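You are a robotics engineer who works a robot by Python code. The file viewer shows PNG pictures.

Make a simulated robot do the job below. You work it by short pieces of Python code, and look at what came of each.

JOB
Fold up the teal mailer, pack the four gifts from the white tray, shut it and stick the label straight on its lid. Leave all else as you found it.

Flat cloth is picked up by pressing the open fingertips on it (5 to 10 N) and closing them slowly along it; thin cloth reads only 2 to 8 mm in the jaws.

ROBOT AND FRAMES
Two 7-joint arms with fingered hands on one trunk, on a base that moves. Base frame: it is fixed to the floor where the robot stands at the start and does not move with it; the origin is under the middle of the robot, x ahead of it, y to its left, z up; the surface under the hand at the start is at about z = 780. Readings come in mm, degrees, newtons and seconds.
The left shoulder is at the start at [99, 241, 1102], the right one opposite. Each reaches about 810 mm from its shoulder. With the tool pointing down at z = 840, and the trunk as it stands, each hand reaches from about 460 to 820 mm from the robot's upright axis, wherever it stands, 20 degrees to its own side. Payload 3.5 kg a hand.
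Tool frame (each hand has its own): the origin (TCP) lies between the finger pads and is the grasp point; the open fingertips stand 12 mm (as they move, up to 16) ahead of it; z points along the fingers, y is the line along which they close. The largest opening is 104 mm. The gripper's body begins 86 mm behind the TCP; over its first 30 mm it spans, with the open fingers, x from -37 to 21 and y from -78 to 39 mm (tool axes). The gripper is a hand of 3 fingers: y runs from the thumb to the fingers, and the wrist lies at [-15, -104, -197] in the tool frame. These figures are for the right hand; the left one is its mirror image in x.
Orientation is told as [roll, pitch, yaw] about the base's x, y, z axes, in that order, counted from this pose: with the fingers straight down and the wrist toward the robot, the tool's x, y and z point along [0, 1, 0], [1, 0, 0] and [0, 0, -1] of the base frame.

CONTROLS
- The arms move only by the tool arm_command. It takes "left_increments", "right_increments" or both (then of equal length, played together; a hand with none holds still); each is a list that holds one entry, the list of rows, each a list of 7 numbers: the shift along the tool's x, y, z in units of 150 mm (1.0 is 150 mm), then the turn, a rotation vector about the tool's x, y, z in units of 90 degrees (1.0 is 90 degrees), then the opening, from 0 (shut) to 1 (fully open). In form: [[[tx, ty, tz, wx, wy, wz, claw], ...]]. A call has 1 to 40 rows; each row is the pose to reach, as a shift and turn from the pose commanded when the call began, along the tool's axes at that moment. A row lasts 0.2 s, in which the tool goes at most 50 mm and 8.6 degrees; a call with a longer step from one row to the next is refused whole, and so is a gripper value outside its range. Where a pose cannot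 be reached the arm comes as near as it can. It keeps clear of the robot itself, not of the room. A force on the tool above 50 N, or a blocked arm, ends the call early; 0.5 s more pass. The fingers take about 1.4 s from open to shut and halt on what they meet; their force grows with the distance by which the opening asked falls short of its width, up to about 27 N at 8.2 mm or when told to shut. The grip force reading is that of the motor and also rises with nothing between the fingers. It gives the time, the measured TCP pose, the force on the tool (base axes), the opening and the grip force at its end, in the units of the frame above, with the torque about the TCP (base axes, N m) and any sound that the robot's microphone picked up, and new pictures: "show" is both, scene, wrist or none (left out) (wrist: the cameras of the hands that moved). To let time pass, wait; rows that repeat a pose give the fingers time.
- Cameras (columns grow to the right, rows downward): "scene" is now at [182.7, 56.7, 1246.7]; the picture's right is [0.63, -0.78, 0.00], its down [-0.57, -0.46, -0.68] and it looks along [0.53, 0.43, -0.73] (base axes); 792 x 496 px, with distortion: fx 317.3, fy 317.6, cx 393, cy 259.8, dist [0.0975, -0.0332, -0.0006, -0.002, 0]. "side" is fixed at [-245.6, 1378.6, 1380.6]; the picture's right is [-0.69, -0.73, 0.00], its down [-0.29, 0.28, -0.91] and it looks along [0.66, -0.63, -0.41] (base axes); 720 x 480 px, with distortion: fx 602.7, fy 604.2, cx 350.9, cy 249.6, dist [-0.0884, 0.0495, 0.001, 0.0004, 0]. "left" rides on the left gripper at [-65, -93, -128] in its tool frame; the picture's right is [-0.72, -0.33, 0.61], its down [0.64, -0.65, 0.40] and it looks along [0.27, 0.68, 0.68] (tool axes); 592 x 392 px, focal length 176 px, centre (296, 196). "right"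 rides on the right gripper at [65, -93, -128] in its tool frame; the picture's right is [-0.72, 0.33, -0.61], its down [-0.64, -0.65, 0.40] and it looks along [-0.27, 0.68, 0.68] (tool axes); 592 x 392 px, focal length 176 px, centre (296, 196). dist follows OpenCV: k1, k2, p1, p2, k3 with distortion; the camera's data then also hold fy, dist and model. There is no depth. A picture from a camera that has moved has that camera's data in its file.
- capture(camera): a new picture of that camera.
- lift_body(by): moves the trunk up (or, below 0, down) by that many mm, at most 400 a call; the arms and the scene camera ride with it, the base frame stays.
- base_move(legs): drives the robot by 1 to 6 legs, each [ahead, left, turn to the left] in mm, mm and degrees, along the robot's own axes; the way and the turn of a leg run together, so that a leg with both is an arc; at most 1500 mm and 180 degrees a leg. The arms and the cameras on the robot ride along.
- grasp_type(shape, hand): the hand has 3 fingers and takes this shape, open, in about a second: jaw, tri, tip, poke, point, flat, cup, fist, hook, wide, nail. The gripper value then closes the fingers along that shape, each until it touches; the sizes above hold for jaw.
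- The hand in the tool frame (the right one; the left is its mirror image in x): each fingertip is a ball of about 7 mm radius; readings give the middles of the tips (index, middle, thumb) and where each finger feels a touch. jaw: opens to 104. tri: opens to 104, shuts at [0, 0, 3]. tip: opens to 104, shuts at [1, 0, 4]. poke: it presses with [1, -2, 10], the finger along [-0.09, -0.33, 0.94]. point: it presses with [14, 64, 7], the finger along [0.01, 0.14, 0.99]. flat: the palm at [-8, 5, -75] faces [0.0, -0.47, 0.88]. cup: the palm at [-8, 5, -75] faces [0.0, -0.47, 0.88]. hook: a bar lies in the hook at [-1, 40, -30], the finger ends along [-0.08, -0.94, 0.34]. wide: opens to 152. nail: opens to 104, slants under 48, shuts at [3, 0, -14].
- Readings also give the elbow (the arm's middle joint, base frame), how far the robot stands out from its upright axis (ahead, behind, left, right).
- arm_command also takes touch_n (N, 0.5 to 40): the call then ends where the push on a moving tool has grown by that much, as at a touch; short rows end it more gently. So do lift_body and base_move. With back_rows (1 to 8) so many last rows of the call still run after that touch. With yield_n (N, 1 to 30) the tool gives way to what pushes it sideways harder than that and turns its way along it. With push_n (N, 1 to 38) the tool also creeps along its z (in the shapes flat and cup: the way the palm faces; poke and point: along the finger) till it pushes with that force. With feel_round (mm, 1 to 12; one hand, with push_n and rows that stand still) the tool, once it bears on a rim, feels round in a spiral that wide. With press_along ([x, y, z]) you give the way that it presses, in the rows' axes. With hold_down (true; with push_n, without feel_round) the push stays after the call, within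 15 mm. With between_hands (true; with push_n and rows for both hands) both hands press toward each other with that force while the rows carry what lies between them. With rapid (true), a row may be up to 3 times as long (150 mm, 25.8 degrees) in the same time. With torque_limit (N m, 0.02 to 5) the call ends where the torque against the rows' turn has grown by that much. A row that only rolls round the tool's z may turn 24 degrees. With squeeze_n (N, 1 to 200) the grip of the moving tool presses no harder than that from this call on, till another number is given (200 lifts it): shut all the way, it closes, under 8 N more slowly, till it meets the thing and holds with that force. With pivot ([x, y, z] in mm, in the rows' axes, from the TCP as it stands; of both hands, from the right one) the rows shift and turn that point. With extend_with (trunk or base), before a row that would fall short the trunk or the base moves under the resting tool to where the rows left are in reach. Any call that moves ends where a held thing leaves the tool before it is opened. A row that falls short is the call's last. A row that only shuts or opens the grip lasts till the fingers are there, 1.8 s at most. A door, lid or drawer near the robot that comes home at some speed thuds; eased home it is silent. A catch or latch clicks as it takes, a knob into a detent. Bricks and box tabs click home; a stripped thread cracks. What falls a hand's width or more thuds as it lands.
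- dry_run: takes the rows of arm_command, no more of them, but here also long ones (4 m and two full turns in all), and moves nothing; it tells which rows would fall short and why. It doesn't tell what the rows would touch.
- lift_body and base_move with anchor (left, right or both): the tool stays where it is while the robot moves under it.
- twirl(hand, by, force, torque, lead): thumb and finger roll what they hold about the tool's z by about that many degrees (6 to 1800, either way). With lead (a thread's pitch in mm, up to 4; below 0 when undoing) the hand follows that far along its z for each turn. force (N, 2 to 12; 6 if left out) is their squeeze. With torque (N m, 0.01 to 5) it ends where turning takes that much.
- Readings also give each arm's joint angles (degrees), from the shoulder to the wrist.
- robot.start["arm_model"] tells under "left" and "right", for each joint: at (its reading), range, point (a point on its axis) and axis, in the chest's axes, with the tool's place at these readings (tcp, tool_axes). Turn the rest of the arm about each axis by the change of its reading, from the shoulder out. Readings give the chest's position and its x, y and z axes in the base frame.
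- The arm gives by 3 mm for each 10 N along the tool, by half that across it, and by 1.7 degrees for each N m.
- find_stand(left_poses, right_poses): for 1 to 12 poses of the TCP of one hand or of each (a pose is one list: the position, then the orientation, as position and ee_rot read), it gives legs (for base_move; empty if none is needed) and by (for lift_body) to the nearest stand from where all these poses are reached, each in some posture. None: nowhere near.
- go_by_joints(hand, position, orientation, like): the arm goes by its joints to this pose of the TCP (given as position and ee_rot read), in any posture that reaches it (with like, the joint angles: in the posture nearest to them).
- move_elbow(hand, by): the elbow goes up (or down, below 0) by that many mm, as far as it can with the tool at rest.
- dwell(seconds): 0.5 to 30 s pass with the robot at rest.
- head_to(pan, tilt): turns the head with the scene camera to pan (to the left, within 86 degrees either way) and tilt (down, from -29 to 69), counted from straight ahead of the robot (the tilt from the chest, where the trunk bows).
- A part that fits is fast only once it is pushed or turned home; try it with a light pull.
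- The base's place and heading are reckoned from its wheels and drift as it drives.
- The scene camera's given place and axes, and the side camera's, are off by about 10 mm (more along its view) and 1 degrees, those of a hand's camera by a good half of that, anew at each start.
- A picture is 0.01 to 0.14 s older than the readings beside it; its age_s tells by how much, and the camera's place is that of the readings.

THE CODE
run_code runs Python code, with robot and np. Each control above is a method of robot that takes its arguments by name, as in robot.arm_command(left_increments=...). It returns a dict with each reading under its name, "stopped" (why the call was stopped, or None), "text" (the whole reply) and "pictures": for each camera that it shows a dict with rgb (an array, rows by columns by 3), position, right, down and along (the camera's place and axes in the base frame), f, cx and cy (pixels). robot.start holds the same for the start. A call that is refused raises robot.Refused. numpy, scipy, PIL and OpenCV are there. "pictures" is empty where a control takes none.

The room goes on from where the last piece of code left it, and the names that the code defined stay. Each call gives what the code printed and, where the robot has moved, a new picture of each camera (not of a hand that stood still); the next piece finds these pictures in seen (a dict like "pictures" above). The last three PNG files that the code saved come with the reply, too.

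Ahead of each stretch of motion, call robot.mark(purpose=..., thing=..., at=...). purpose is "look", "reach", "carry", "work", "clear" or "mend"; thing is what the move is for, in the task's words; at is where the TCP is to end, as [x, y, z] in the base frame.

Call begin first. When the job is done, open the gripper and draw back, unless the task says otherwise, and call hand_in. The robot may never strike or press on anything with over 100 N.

Request:
begin()

```text
The code runs in /workdir/runs/start0.
clock: 0.0
left_position: [331.6, 448.3, 1000.1]
left_ee_rot: [0.0, 0.0, -0.1]
left_ft_force: [-1.0, 0.5, 0.3]
left_moment: [0.01, 0.0, 0.01]
left_grip_width: 103.4
left_grasp_force: 0.0
left_shape: jaw
left_fingertips: [[-5.1, 58.4, 2.7], [11.6, 58.7, 4.3], [-0.5, -59.0, 2.7]]
left_joint angles: [-5.1, 59.0, 67.6, 135.3, 83.6, -108.1, 16.7]
left_elbow: [69.9, 516.1, 972.3]
right_position: [465.7, 83.6, 1002.2]
right_ee_rot: [0.0, 0.0, -0.1]
right_ft_force: [-0.2, 0.1, 0.3]
right_moment: [0.01, 0.0, 0.02]
right_grip_width: 103.7
right_grasp_force: 0.1
right_shape: jaw
right_fingertips: [[6.4, 58.0, 2.7], [-11.0, 58.8, 4.3], [-0.8, -59.3, 1.5]]
right_joint angles: [108.2, -2.2, -76.2, 100.0, -120.1, 108.1, -86.5]
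right_elbow: [397.9, -198.9, 1137.6]
trunk travel left (down, up): [-200.0, 554.0]
robot x, y, heading: [-2.2, -1.2, 0.1]
stands out: [541.0, 240.0, 577.0, 296.0]
chest position: [79.6, -1.0, 1104.9]
chest axes: [[0.9752, 0.0, -0.2213], [0.0, 1.0, 0.0], [0.2213, 0.0, 0.9752]]
head pan, tilt: [39.0, 46.8]
at 0 s; pictures: scene, right, left, side
```

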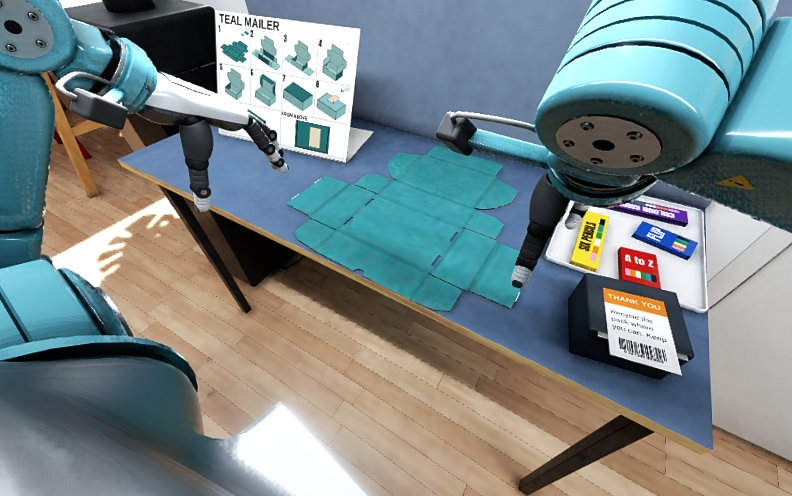

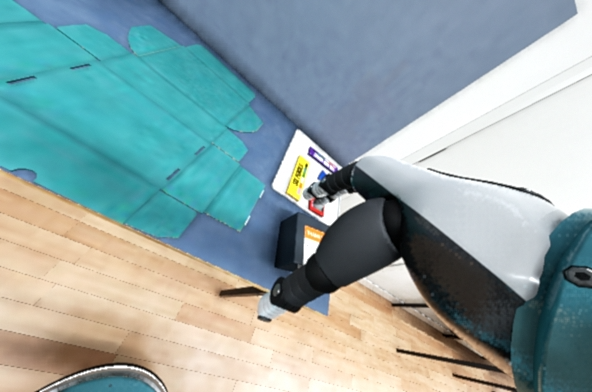

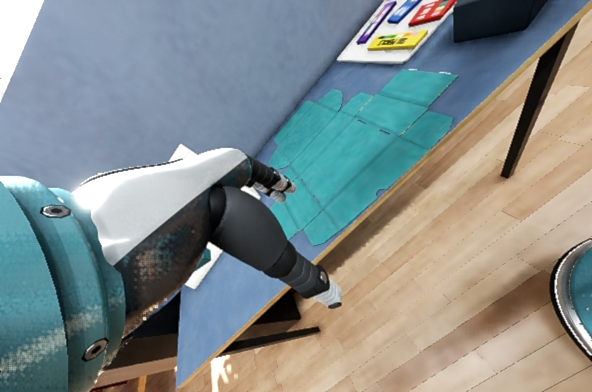

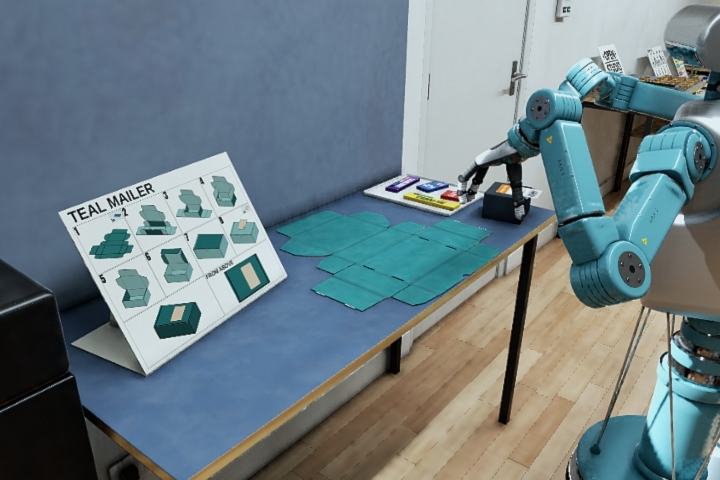

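```python
import numpy as np, cv2, os
from PIL import Image
print(os.getcwd(), os.listdir('.'))
S=robot.start
print(S.keys())
for k,v in S['pictures'].items():
    print(k,{kk:(vv if kk!='rgb' else vv.shape) for kk,vv in v.items()})
print(S['arm_model'])
def up(img,box,s,name):
    x0,y0,x1,y1=box
    im=Image.fromarray(img[y0:y1,x0:x1]).resize((int((x1-x0)*s),int((y1-y0)*s)),Image.LANCZOS); im.save(name)
up(S['pictures']['side']['rgb'],(50,140,300,380),5,'a.png')
up(S['pictures']['scene']['rgb'],(205,0,375,170),6,'b.png')
up(S['pictures']['scene']['rgb'],(270,130,730,400),3,'c.png')
```

```text
/workdir/runs/start0 ['now.json', '.link', '.new', '.mark', '.shown', 'printed.txt', 'pics']
dict_keys(['stopped', 'text', 'clock', 'left_position', 'left_ee_rot', 'left_ft_force', 'left_moment', 'left_grip_width', 'left_grasp_force', 'left_shape', 'left_fingertips', 'left_joint angles', 'left_elbow', 'right_position', 'right_ee_rot', 'right_ft_force', 'right_moment', 'right_grip_width', 'right_grasp_force', 'right_shape', 'right_fingertips', 'right_joint angles', 'right_elbow', 'trunk travel left (down, up)', 'robot x, y, heading', 'stands out', 'chest position', 'chest axes', 'head pan, tilt', 'pictures', 'arm_model'])
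scene {'position': array([ 182.7,   56.7, 1246.7]), 'right': array([ 0.6291, -0.7773,  0.    ]), 'down': array([-0.5666, -0.4586, -0.6845]), 'along': array([ 0.5321,  0.4307, -0.729 ]), 'f': 317.3, 'cx': 393.0, 'cy': 259.8, 'fy': 317.6, 'dist': array([ 0.0975, -0.0332, -0.0006, -0.002 ,  0.    ]), 'model': 'radial', 'age_s': 0.089, 'rgb': (496, 792, 3)}
right {'position': array([ 373.4,  150. , 1130.4]), 'right': array([ 0.3263, -0.7187,  0.614 ]), 'down': array([-0.6533, -0.641 , -0.403 ]), 'along': array([ 0.6832, -0.2695, -0.6787]), 'f': 176.5, 'cx': 296.0, 'cy': 196.0, 'age_s': 0.09, 'rgb': (392, 592, 3)}
left {'position': array([ 239.8,  381.9, 1127.8]), 'right': array([-0.3269, -0.7188, -0.6136]), 'down': array([-0.6511,  0.6419, -0.4051]), 'along': array([ 0.6851,  0.267 , -0.6777]), 'f': 176.5, 'cx': 296.0, 'cy': 196.0, 'age_s': 0.114, 'rgb': (392, 592, 3)}
side {'position': array([-245.6, 1378.6, 1380.6]), 'right': array([-0.6869, -0.7268,  0.    ]), 'down': array([-0.2944,  0.2782, -0.9143]), 'along': array([ 0.6645, -0.628 , -0.4051]), 'f': 602.7, 'cx': 350.9, 'cy': 249.6, 'fy': 604.2, 'dist': array([-0.0884,  0.0495,  0.001 ,  0.0004,  0.    ]), 'model': 'radial', 'age_s': 0.091, 'rgb': (480, 720, 3)}
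{'left': {'at': [-5.11, 58.96, 67.59, 135.32, 83.63, -108.12, 16.7], 'range': [[-66.0, 170.0], [-23.0, 147.0], [-147.0, 147.0], [2.0, 144.0], [-164.0, 164.0], [-115.0, 115.0], [-172.0, 172.0]], 'point': [[20.0, 173.5, 0.0], [20.0, 240.5, 0.0], [15.9, 318.0, -46.5], [19.1, 512.6, -133.2], [58.5, 515.3, -48.3], [124.6, 463.4, 121.3], [166.6, 463.3, 85.8]], 'axis': [[0.0, -1.0, 0.0], [0.996, 0.0, -0.089], [0.0459, -0.8568, 0.5136], [0.8917, -0.1966, -0.4077], [-0.3492, 0.274, -0.8961], [-0.1873, -0.9574, -0.2198], [-0.764, 0.0013, 0.6452]], 'slides': [False, False, False, False, False, False, False], 'tcp': [270.2, 448.0, -47.9], 'tool_axes': [[0.0019, 1.0, 0.0003], [0.9751, -0.0019, 0.2219], [0.2219, -0.0002, -0.9751]]}, 'right': {'at': [108.17, -2.22, -76.25, 100.01, -120.13, 108.06, -86.54], 'range': [[-66.0, 170.0], [-23.0, 147.0], [-147.0, 147.0], [2.0, 144.0], [-164.0, 164.0], [-115.0, 115.0], [-172.0, 172.0]], 'point': [[20.0, -173.5, 0.0], [20.0, -240.5, 0.0], [105.9, -237.0, 28.2], [303.2, -201.0, 100.1], [305.2, -110.5, 124.0], [253.4, 69.2, 153.6], [295.4, 69.2, 118.1]], 'axis': [[0.0, -1.0, 0.0], [0.3118, 0.0, -0.9501], [0.9494, 0.0387, 0.3116], [-0.2941, -0.2376, 0.9258], [-0.2733, 0.9491, 0.1567], [-0.6445, -0.0597, -0.7622], [0.7636, -0.0001, -0.6457]], 'slides': [False, False, False, False, False, False, False], 'tcp': [398.9, 84.3, -15.6], 'tool_axes': [[0.0004, 1.0, 0.0004], [0.9752, -0.0005, 0.2212], [0.2212, 0.0003, -0.9752]]}}
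at 0 s; pictures: a.png, b.png, c.png
```

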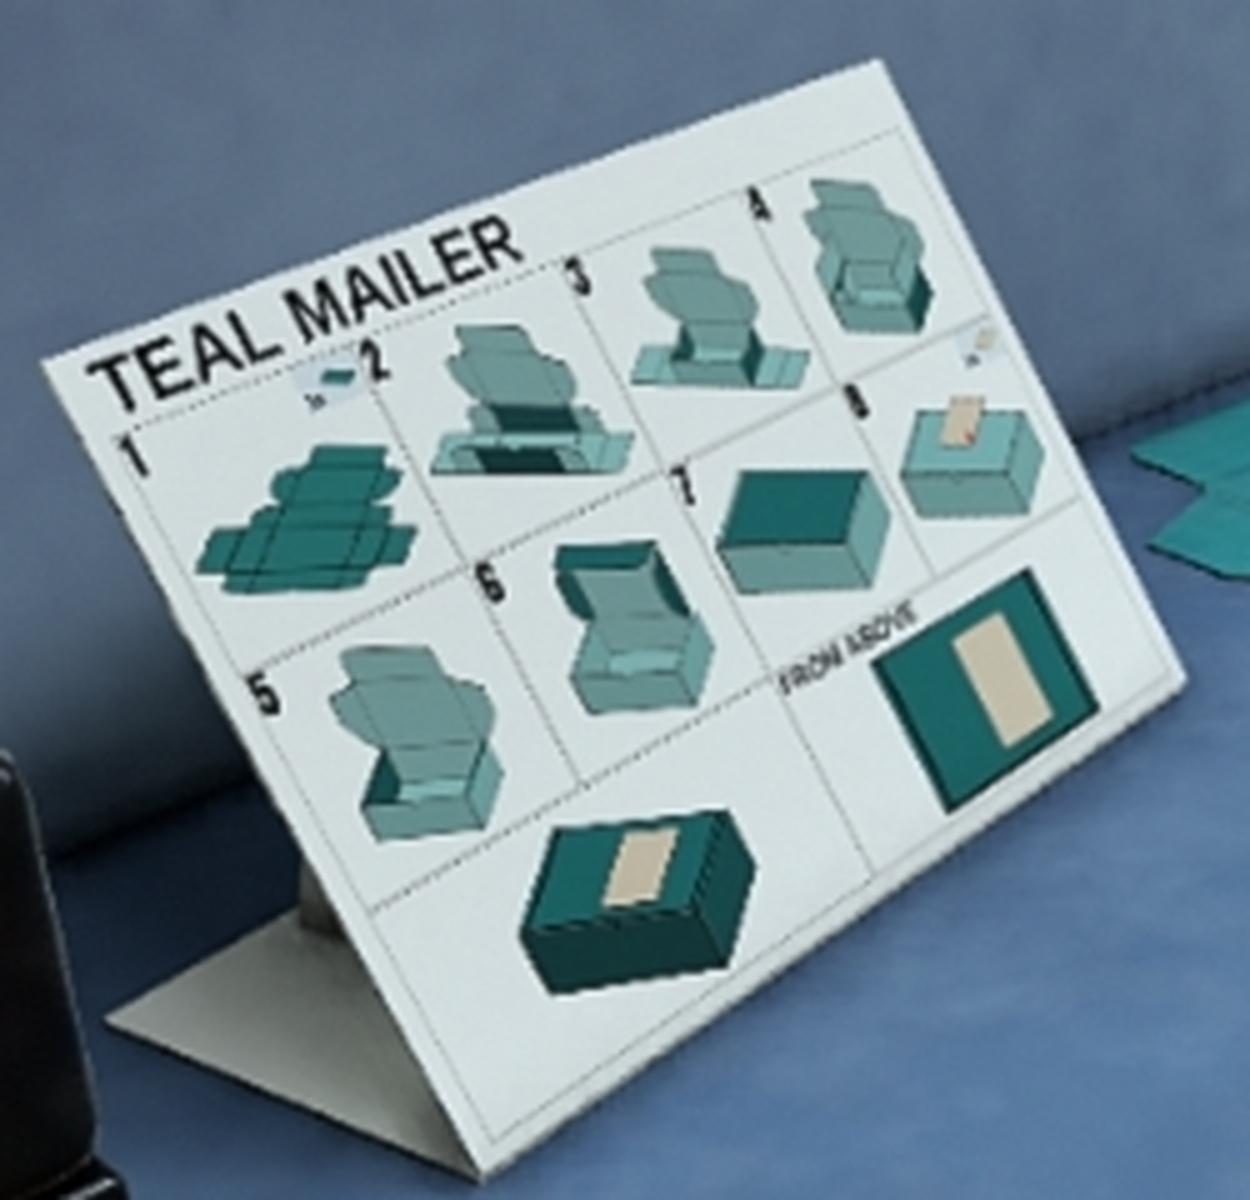

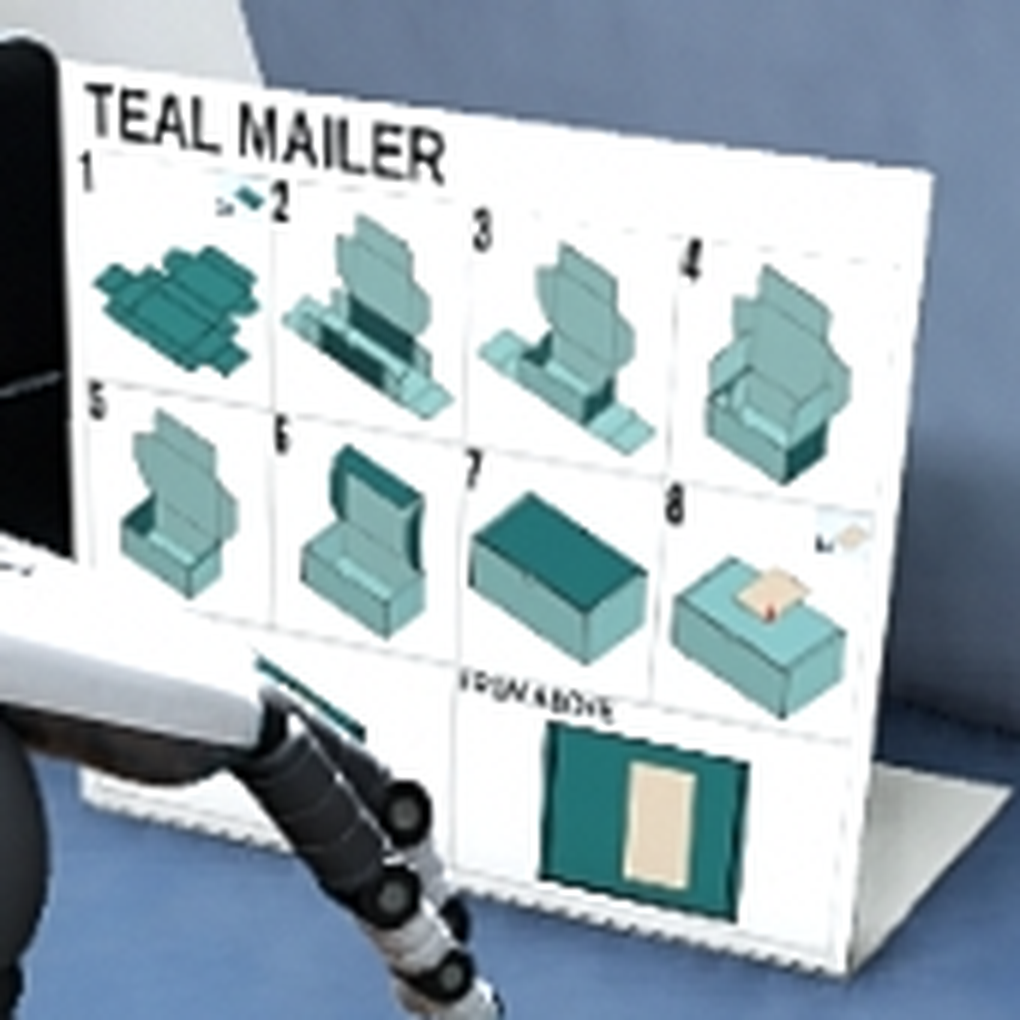

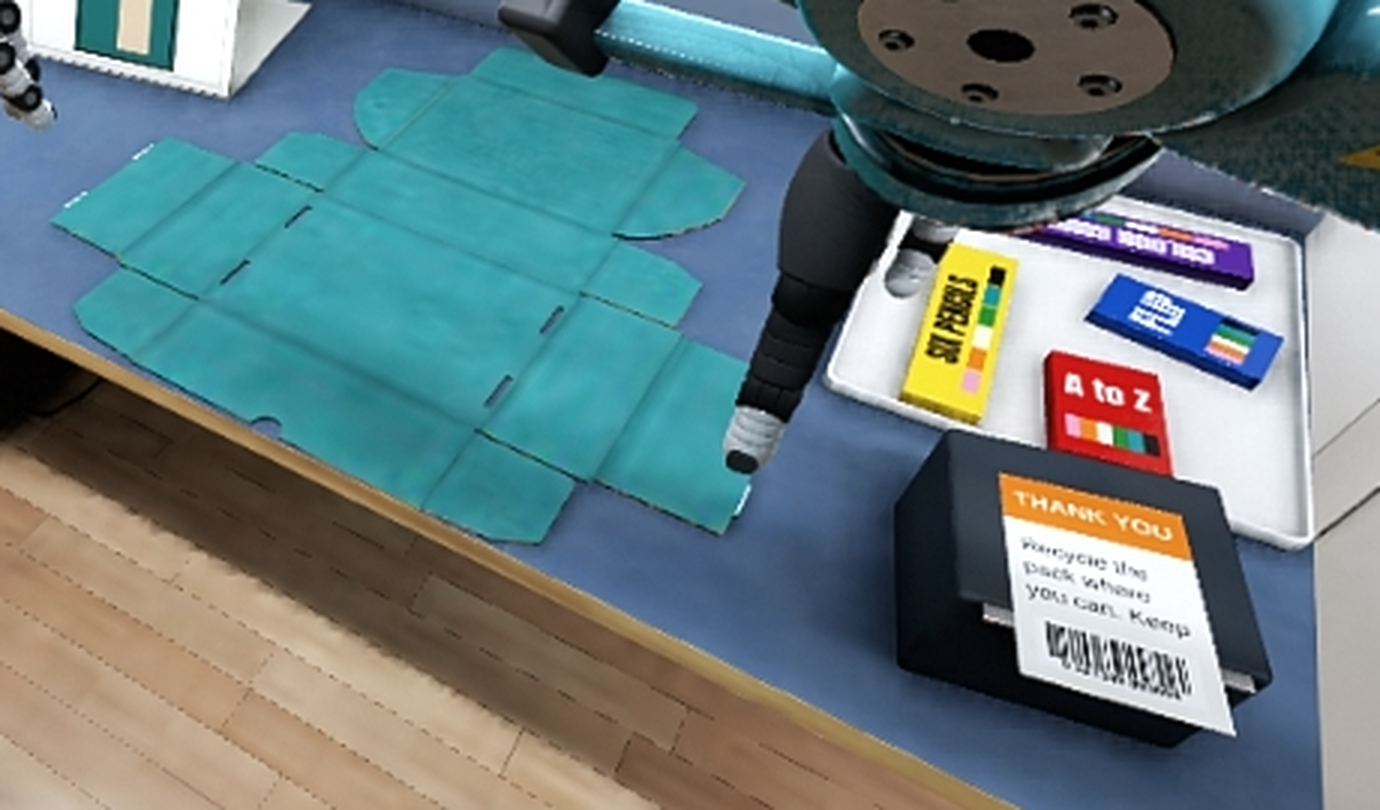

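```python
lib = r'''
import numpy as np, cv2
from PIL import Image, ImageDraw
from scipy.spatial.transform import Rotation as Rot
def camK(c):
    return np.array([[c['f'],0,c['cx']],[0,c.get('fy',c['f']),c['cy']],[0,0,1.]]), np.array(c.get('dist',np.zeros(5)),float)
def camR(c):
    return np.array([c['right'],c['down'],c['along']],float)
def proj(c,P):
    P=np.asarray(P,float); sh=P.shape
    q=(P.reshape(-1,3)-c['position'])@camR(c).T
    K,d=camK(c)
    z=np.where(q[:,2]>1,q[:,2],np.nan)
    x=q[:,0]/z;y=q[:,1]/z;r2=x*x+y*y
    if np.any(d!=0): r2=np.where(r2>3.2,np.nan,r2)
    k=1+d[0]*r2+d[1]*r2**2+d[4]*r2**3
    xd=x*k+2*d[2]*x*y+d[3]*(r2+2*x*x); yd=y*k+d[2]*(r2+2*y*y)+2*d[3]*x*y
    return np.stack([K[0,0]*xd+K[0,2],K[1,1]*yd+K[1,2]],-1).reshape(sh[:-1]+(2,))
def ray(c,uv):
    K,d=camK(c)
    n=cv2.undistortPointsIter(np.array(uv,float).reshape(-1,1,2),K,d,None,None,(3,100,1e-9)).reshape(-1,2)
    r=np.c_[n,np.ones(len(n))]@camR(c)
    return r/np.linalg.norm(r,axis=1,keepdims=True)
def onz(c,uv,z):
    r=ray(c,uv); t=(z-c['position'][2])/r[:,2]
    return c['position']+r*t[:,None]
def tri(obs):
    A=np.zeros((3,3));b=np.zeros(3)
    for c,uv in obs:
        r=ray(c,uv)[0];M=np.eye(3)-np.outer(r,r);A+=M;b+=M@c['position']
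    p=np.linalg.solve(A,b)
    return p,[np.round(proj(c,p)-np.array(uv),1) for c,uv in obs]
def ortho(c,x0,x1,y0,y1,z,s,name=None,grid=50):
    # picture: up = +x, left = +y
    xs=x1-(np.arange(int((x1-x0)*s))+.5)/s; ys=y1-(np.arange(int((y1-y0)*s))+.5)/s
    X,Y=np.meshgrid(xs,ys,indexing='ij')
    uv=np.nan_to_num(proj(c,np.stack([X,Y,np.full_like(X,z)],-1)),nan=-10).astype(np.float32)
    im=cv2.remap(c['rgb'],uv[...,0],uv[...,1],cv2.INTER_CUBIC)
    if name:
        I=Image.fromarray(im);D=ImageDraw.Draw(I,'RGBA')
        if grid:
            for x in np.arange(np.ceil(x0/grid)*grid,x1,grid):
                D.line([(0,(x1-x)*s),(I.width,(x1-x)*s)],fill=(255,255,0,70));D.text((2,(x1-x)*s),str(int(x)),fill=(255,0,0,255))
            for y in np.arange(np.ceil(y0/grid)*grid,y1,grid):
                D.line([((y1-y)*s,0),((y1-y)*s,I.height)],fill=(255,255,0,70));D.text(((y1-y)*s+2,2),str(int(y)),fill=(255,0,0,255))
        I.save(name)
    return im
def up(img,box,s,name,grid=0):
    x0,y0,x1,y1=box
    im=Image.fromarray(img[y0:y1,x0:x1]).resize((int((x1-x0)*s),int((y1-y0)*s)),Image.LANCZOS)
    if grid:
        D=ImageDraw.Draw(im,'RGBA')
        for x in range(int(np.ceil(x0/grid)*grid),x1,grid):
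            D.line([((x-x0+.5)*s,0),((x-x0+.5)*s,im.height)],fill=(255,255,0,60));D.text(((x-x0+.5)*s+2,2),str(x),fill=(255,0,0,255))
        for y in range(int(np.ceil(y0/grid)*grid),y1,grid):
            D.line([(0,(y-y0+.5)*s),(im.width,(y-y0+.5)*s)],fill=(255,255,0,60));D.text((2,(y-y0+.5)*s),str(y),fill=(255,0,0,255))
    im.save(name)
'''
open('lib.py','w').write(lib); exec(lib)
P0=S['pictures']
ortho(P0['scene'],300,950,-350,750,780,1.4,'a.png')
ortho(P0['side'],300,950,-350,750,780,1.4,'b.png')
ortho(P0['right'],300,950,-350,750,780,1.4,'c.png')
```

```text
at 0 s; pictures: a.png, b.png, c.png
```

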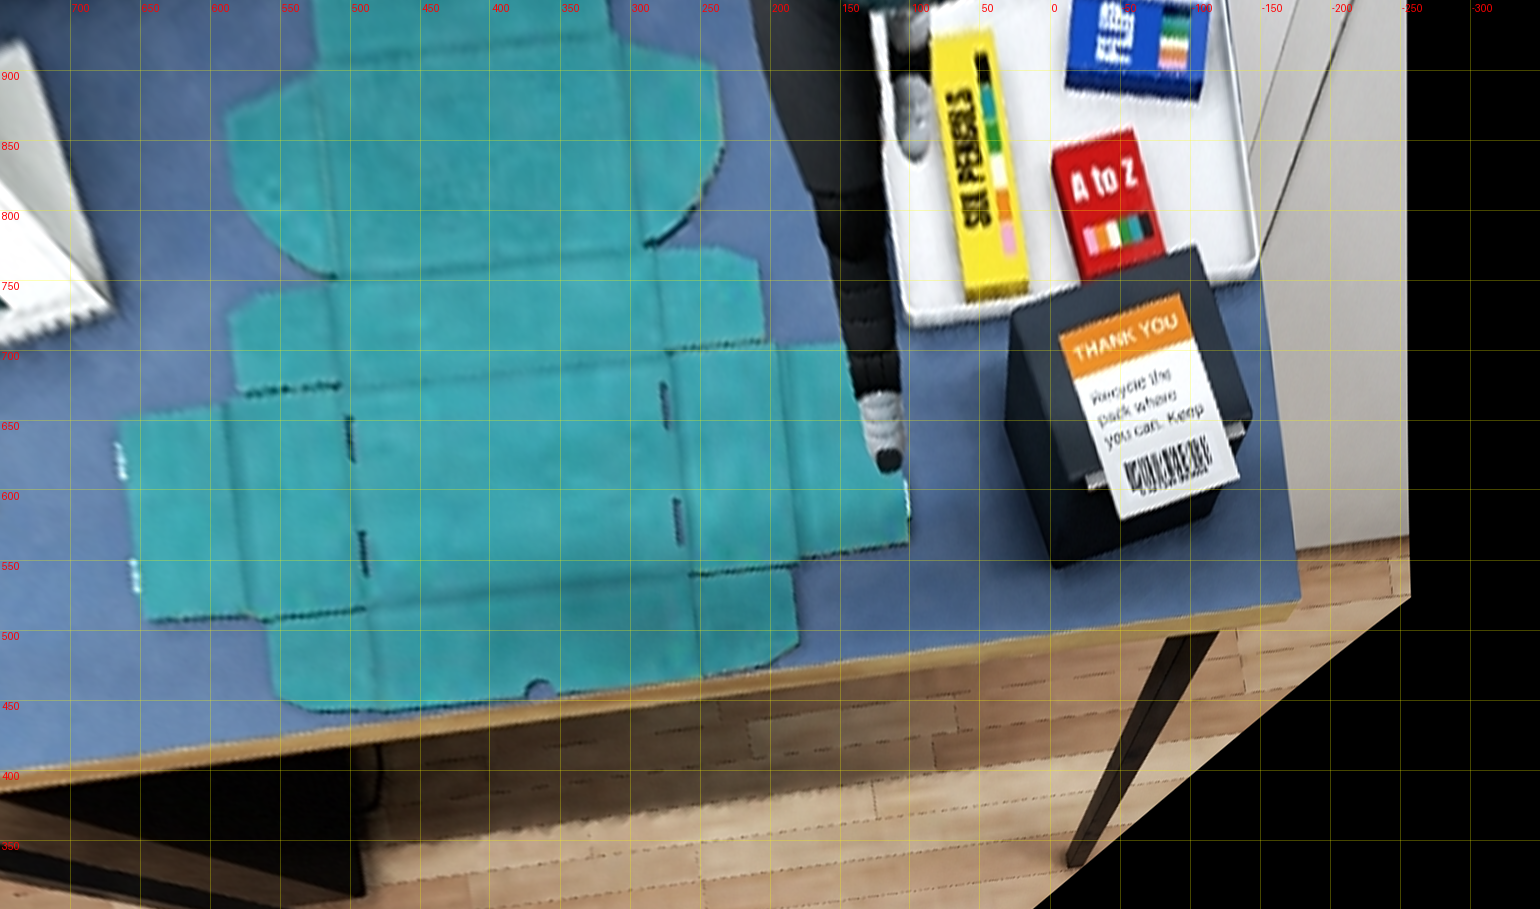

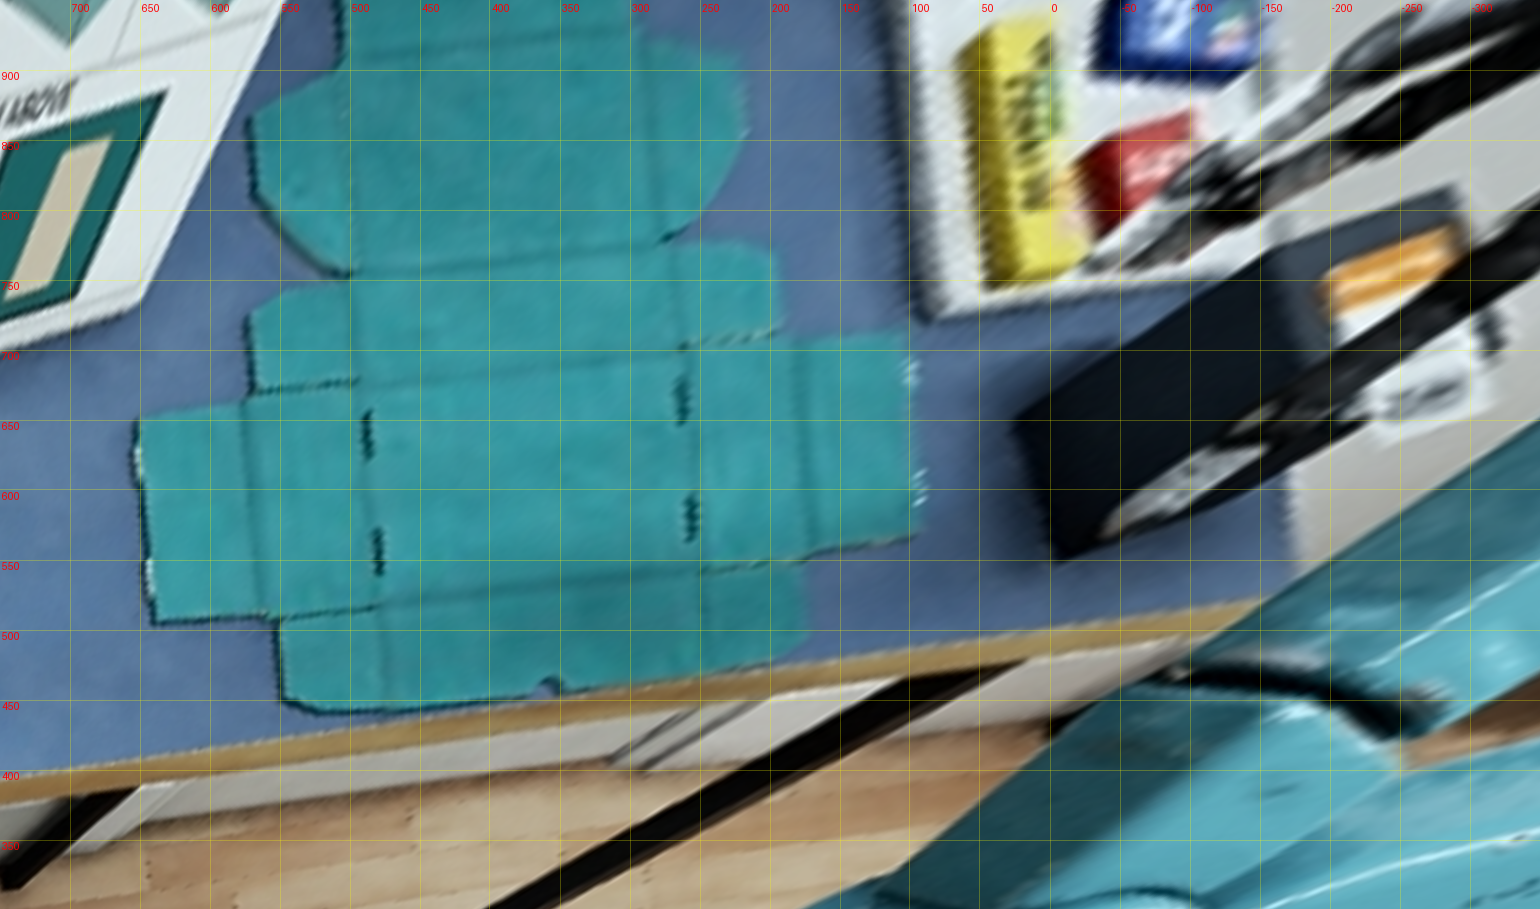

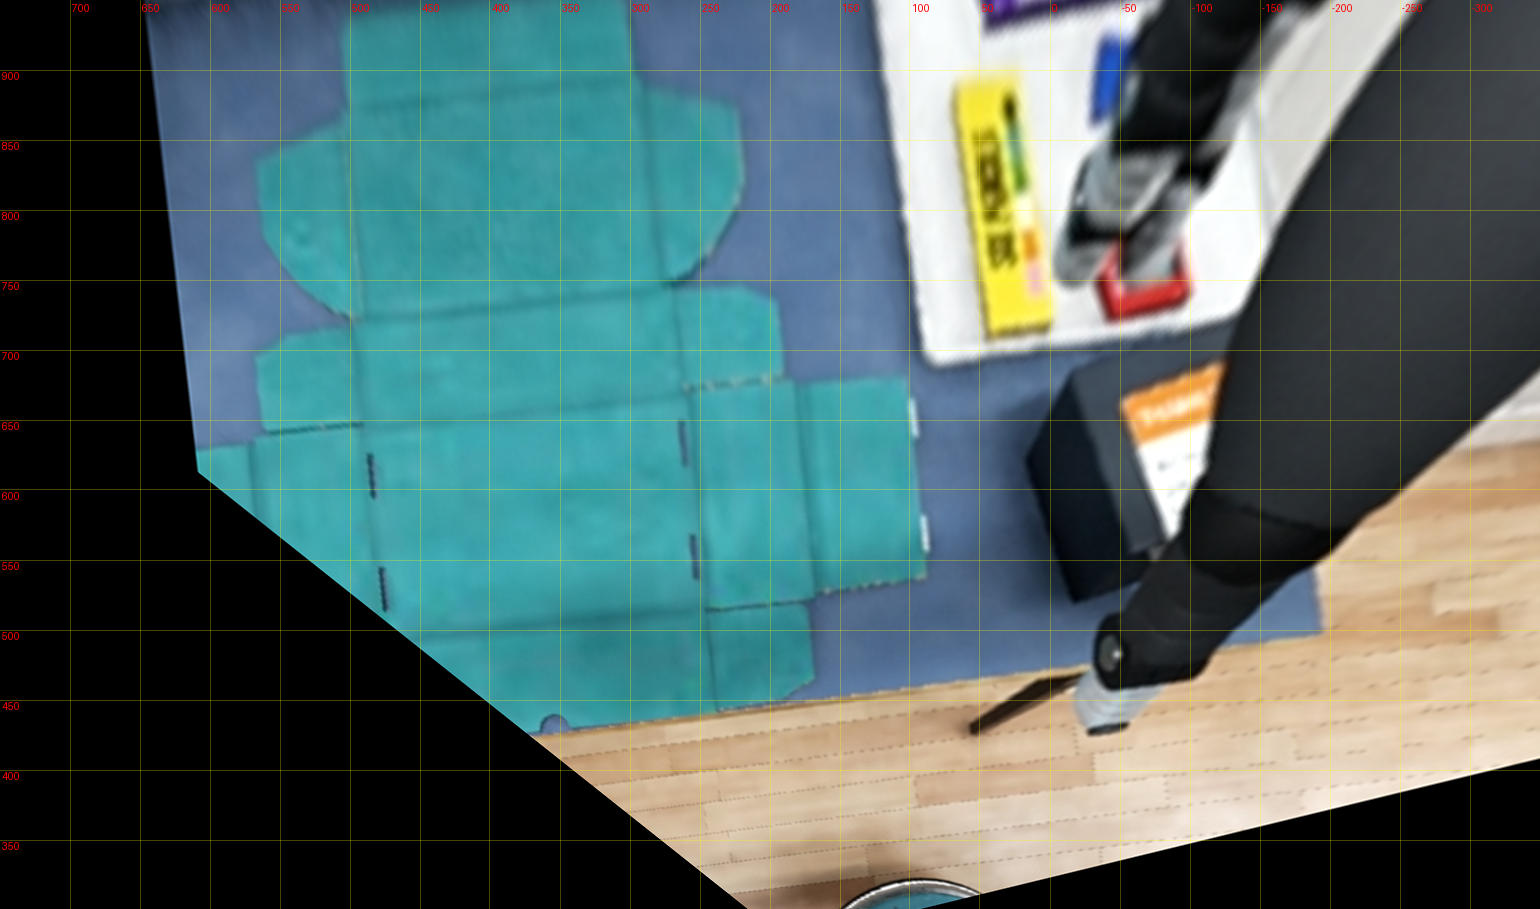

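```python
up(P0['side']['rgb'],(265,195,515,320),6,'a.png')
up(P0['left']['rgb'],(190,50,470,320),4.5,'b.png')
up(P0['scene']['rgb'],(150,80,380,280),6,'c.png')
```

```text
at 0 s; pictures: a.png, b.png, c.png
```

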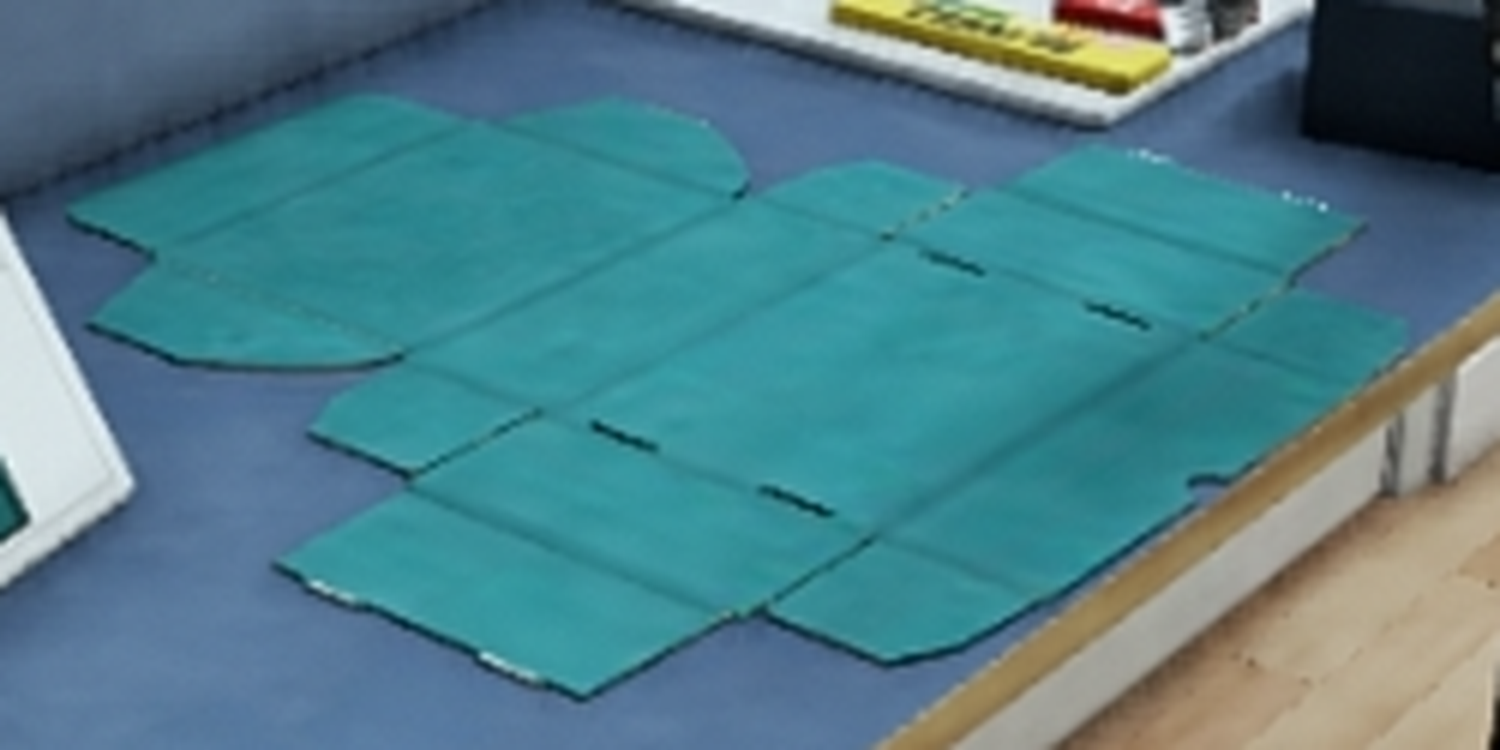

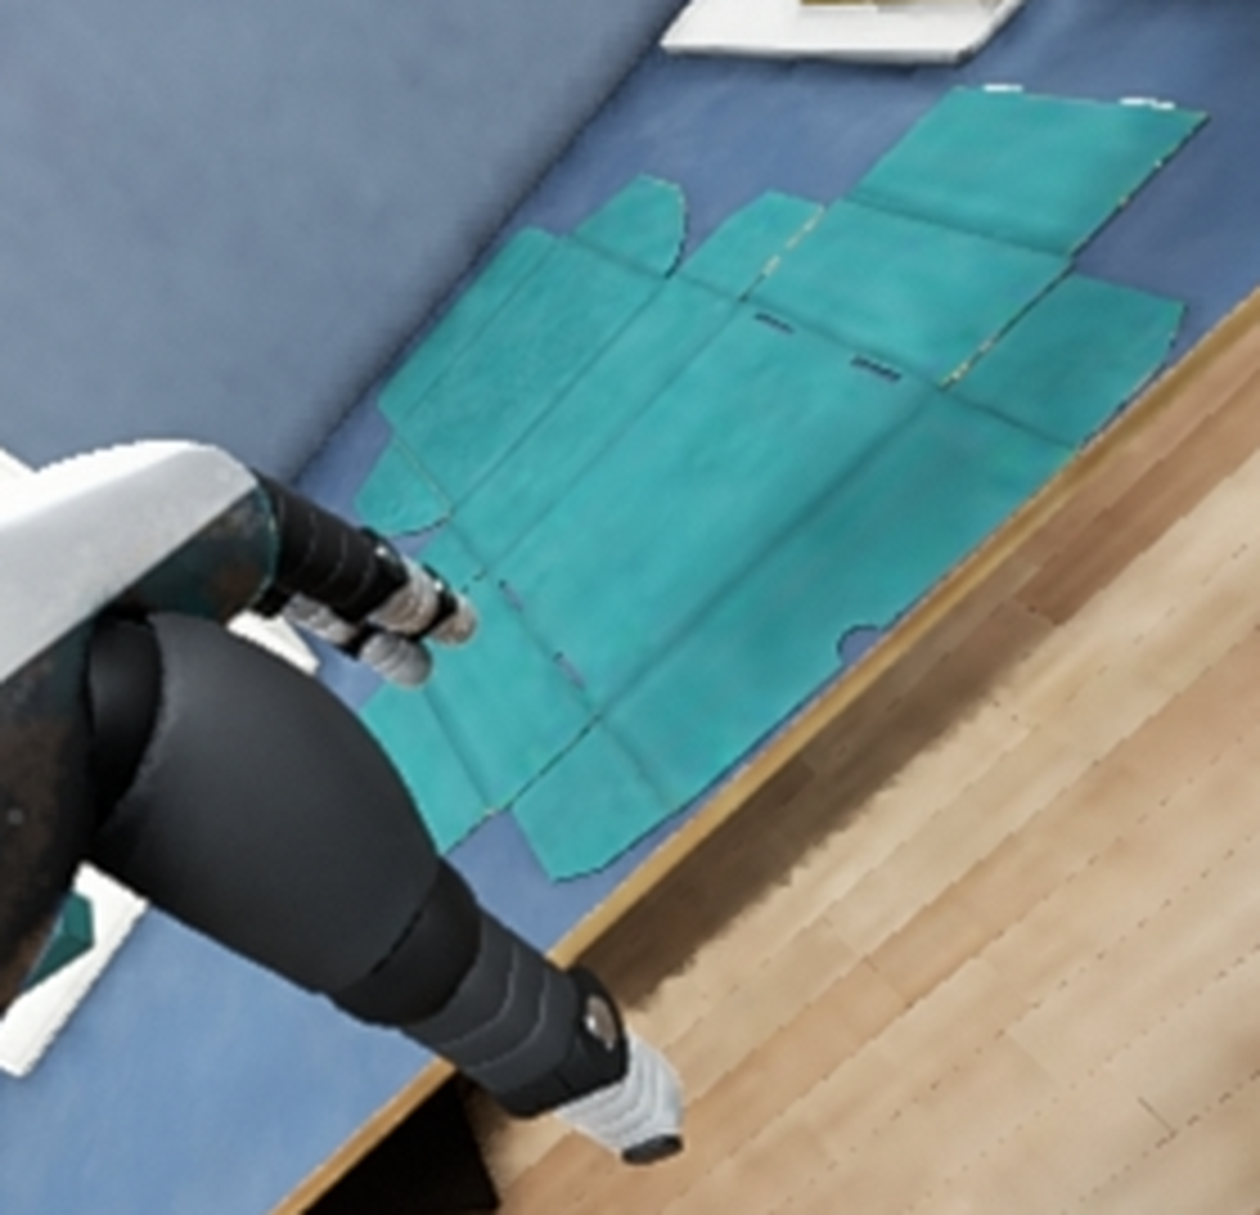

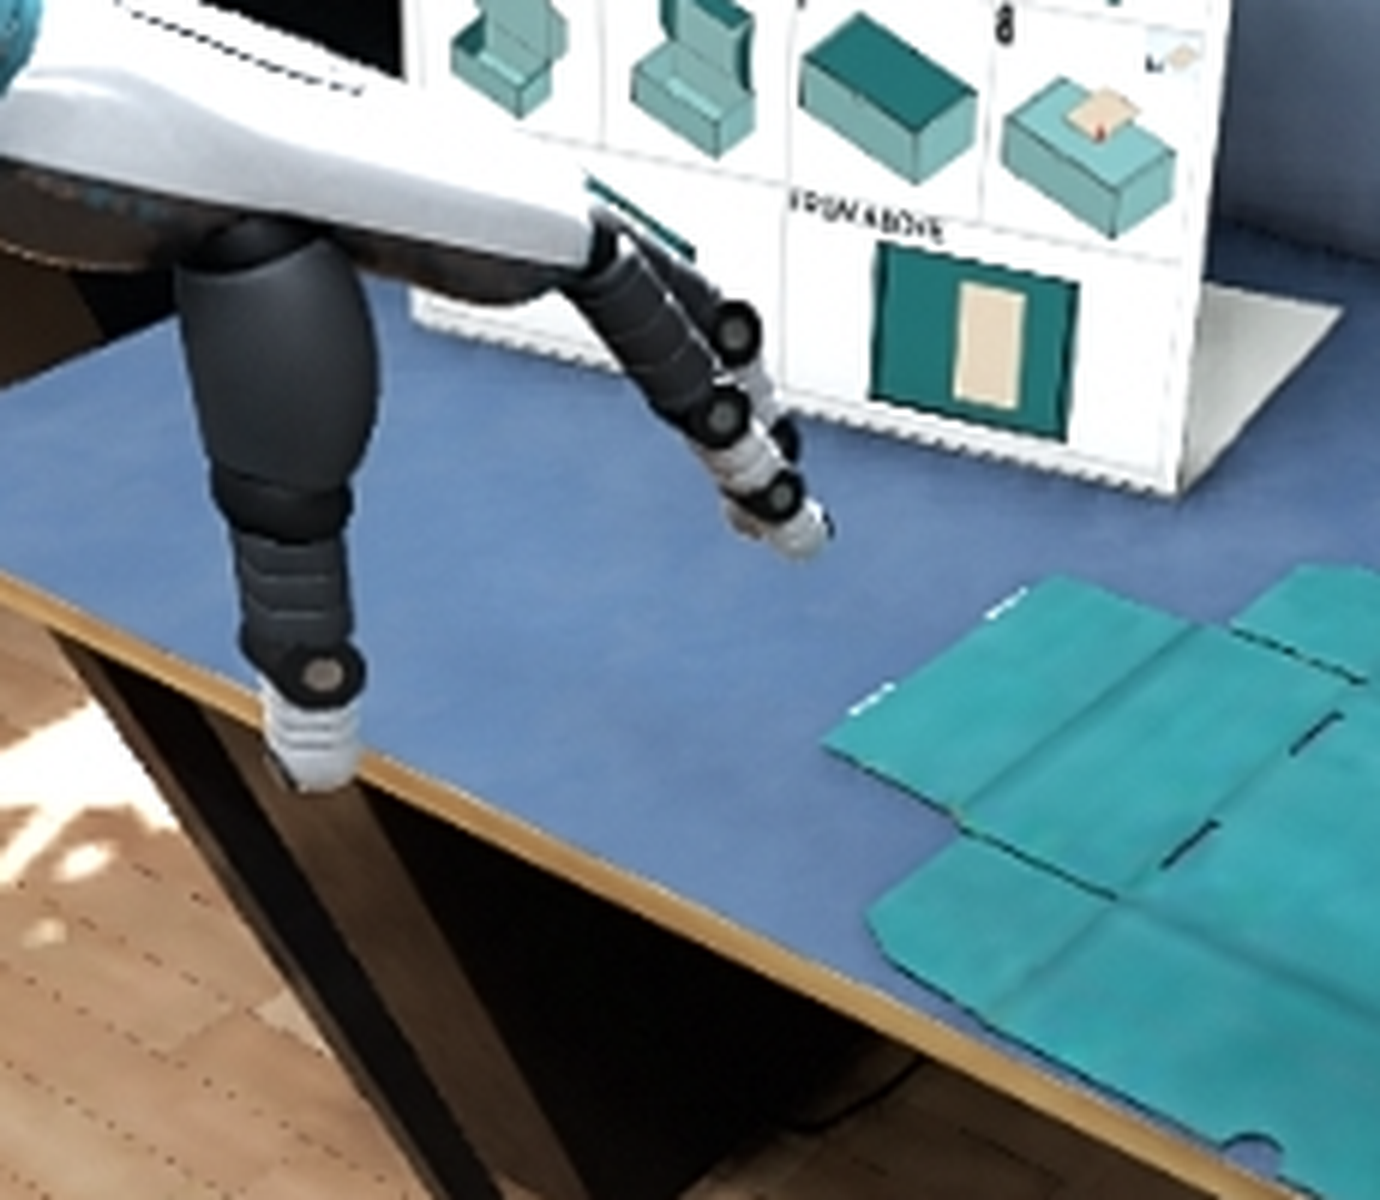

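```python
import pickle
pickle.dump({k:v for k,v in S.items()},open('start.pkl','wb'))
lib2=r'''
from scipy.optimize import least_squares
R0=np.array([[0,1,0],[1,0,0],[0,0,-1.]]).T
def R_of(rpy): return Rot.from_euler('xyz',rpy,degrees=True).as_matrix()@R0
def rpy_of(R): return Rot.from_matrix(R@R0.T).as_euler('xyz',degrees=True)
def rotv(ax,deg):
    ax=np.asarray(ax,float); return Rot.from_rotvec(ax/np.linalg.norm(ax)*np.radians(deg)).as_matrix()
def Rz(d): return rotv([0,0,1],d)
def Ry(d): return rotv([0,1,0],d)
def Rx(d): return rotv([1,0,0],d)
AM=robot.start['arm_model']
def _rod(a,t):
    K=np.array([[0,-a[2],a[1]],[a[2],0,-a[0]],[-a[1],a[0],0]]);return np.eye(3)+np.sin(t)*K+(1-np.cos(t))*K@K
_AX={h:[np.array(a)/np.linalg.norm(a) for a in AM[h]['axis']] for h in AM}
def fk(h,q,pts=False):
    m=AM[h];R=np.eye(3);t=np.zeros(3);J=[];A=[]
    for i in range(7):
        p=np.array(m['point'][i]);J.append(R@p+t);A.append(R@_AX[h][i])
        Ri=_rod(_AX[h][i],np.radians(q[i]-m['at'][i]))
        t=t+R@(p-Ri@p);R=R@Ri
    P=R@np.array(m['tcp'])+t;RR=R@np.array(m['tool_axes']).T
    return (P,RR,np.array(J),np.array(A)) if pts else (P,RR)
def ik(h,P,R,chest,q0=None,w=0.02):
    cp,cR=chest; p=cR.T@(np.asarray(P)-cp);Rr=cR.T@R
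    rg=np.array(AM[h]['range']);lo=rg[:,0]+3;hi=rg[:,1]-3
    q0=np.clip(np.array(AM[h]['at'] if q0 is None else q0,float),lo+.1,hi-.1)
    def f(q):
        a,b=fk(h,q);return np.r_[a-p,200*Rot.from_matrix(b@Rr.T).as_rotvec(),w*(q-q0)]
    r=least_squares(f,q0,bounds=(lo,hi),max_nfev=60)
    return r.x,np.linalg.norm(r.fun[:6])
def chest_of(r): return np.array(r['chest position']),np.array(r['chest axes']).T
'''
open('lib2.py','w').write(lib2); exec(lib2)
for h in ['left','right']:
    p,R=fk(h,S[h+'_joint angles']);cp,cR=chest_of(S);print(cp+cR@p,rpy_of(cR@R))
for i,k in enumerate(['scene','side','left']):
    ortho(P0[k],410,1030,60,700,780,2.0,'abc'[i]+'.png')
```

```text
[332.67353275 447.17980833 998.65834131] [ 0.02631298 -0.07675575 -0.08449614]
[ 465.25549684   83.14115318 1001.8321142 ] [ 0.05490609  0.00602966 -0.10248304]
at 0 s; pictures: a.png, b.png, c.png
```

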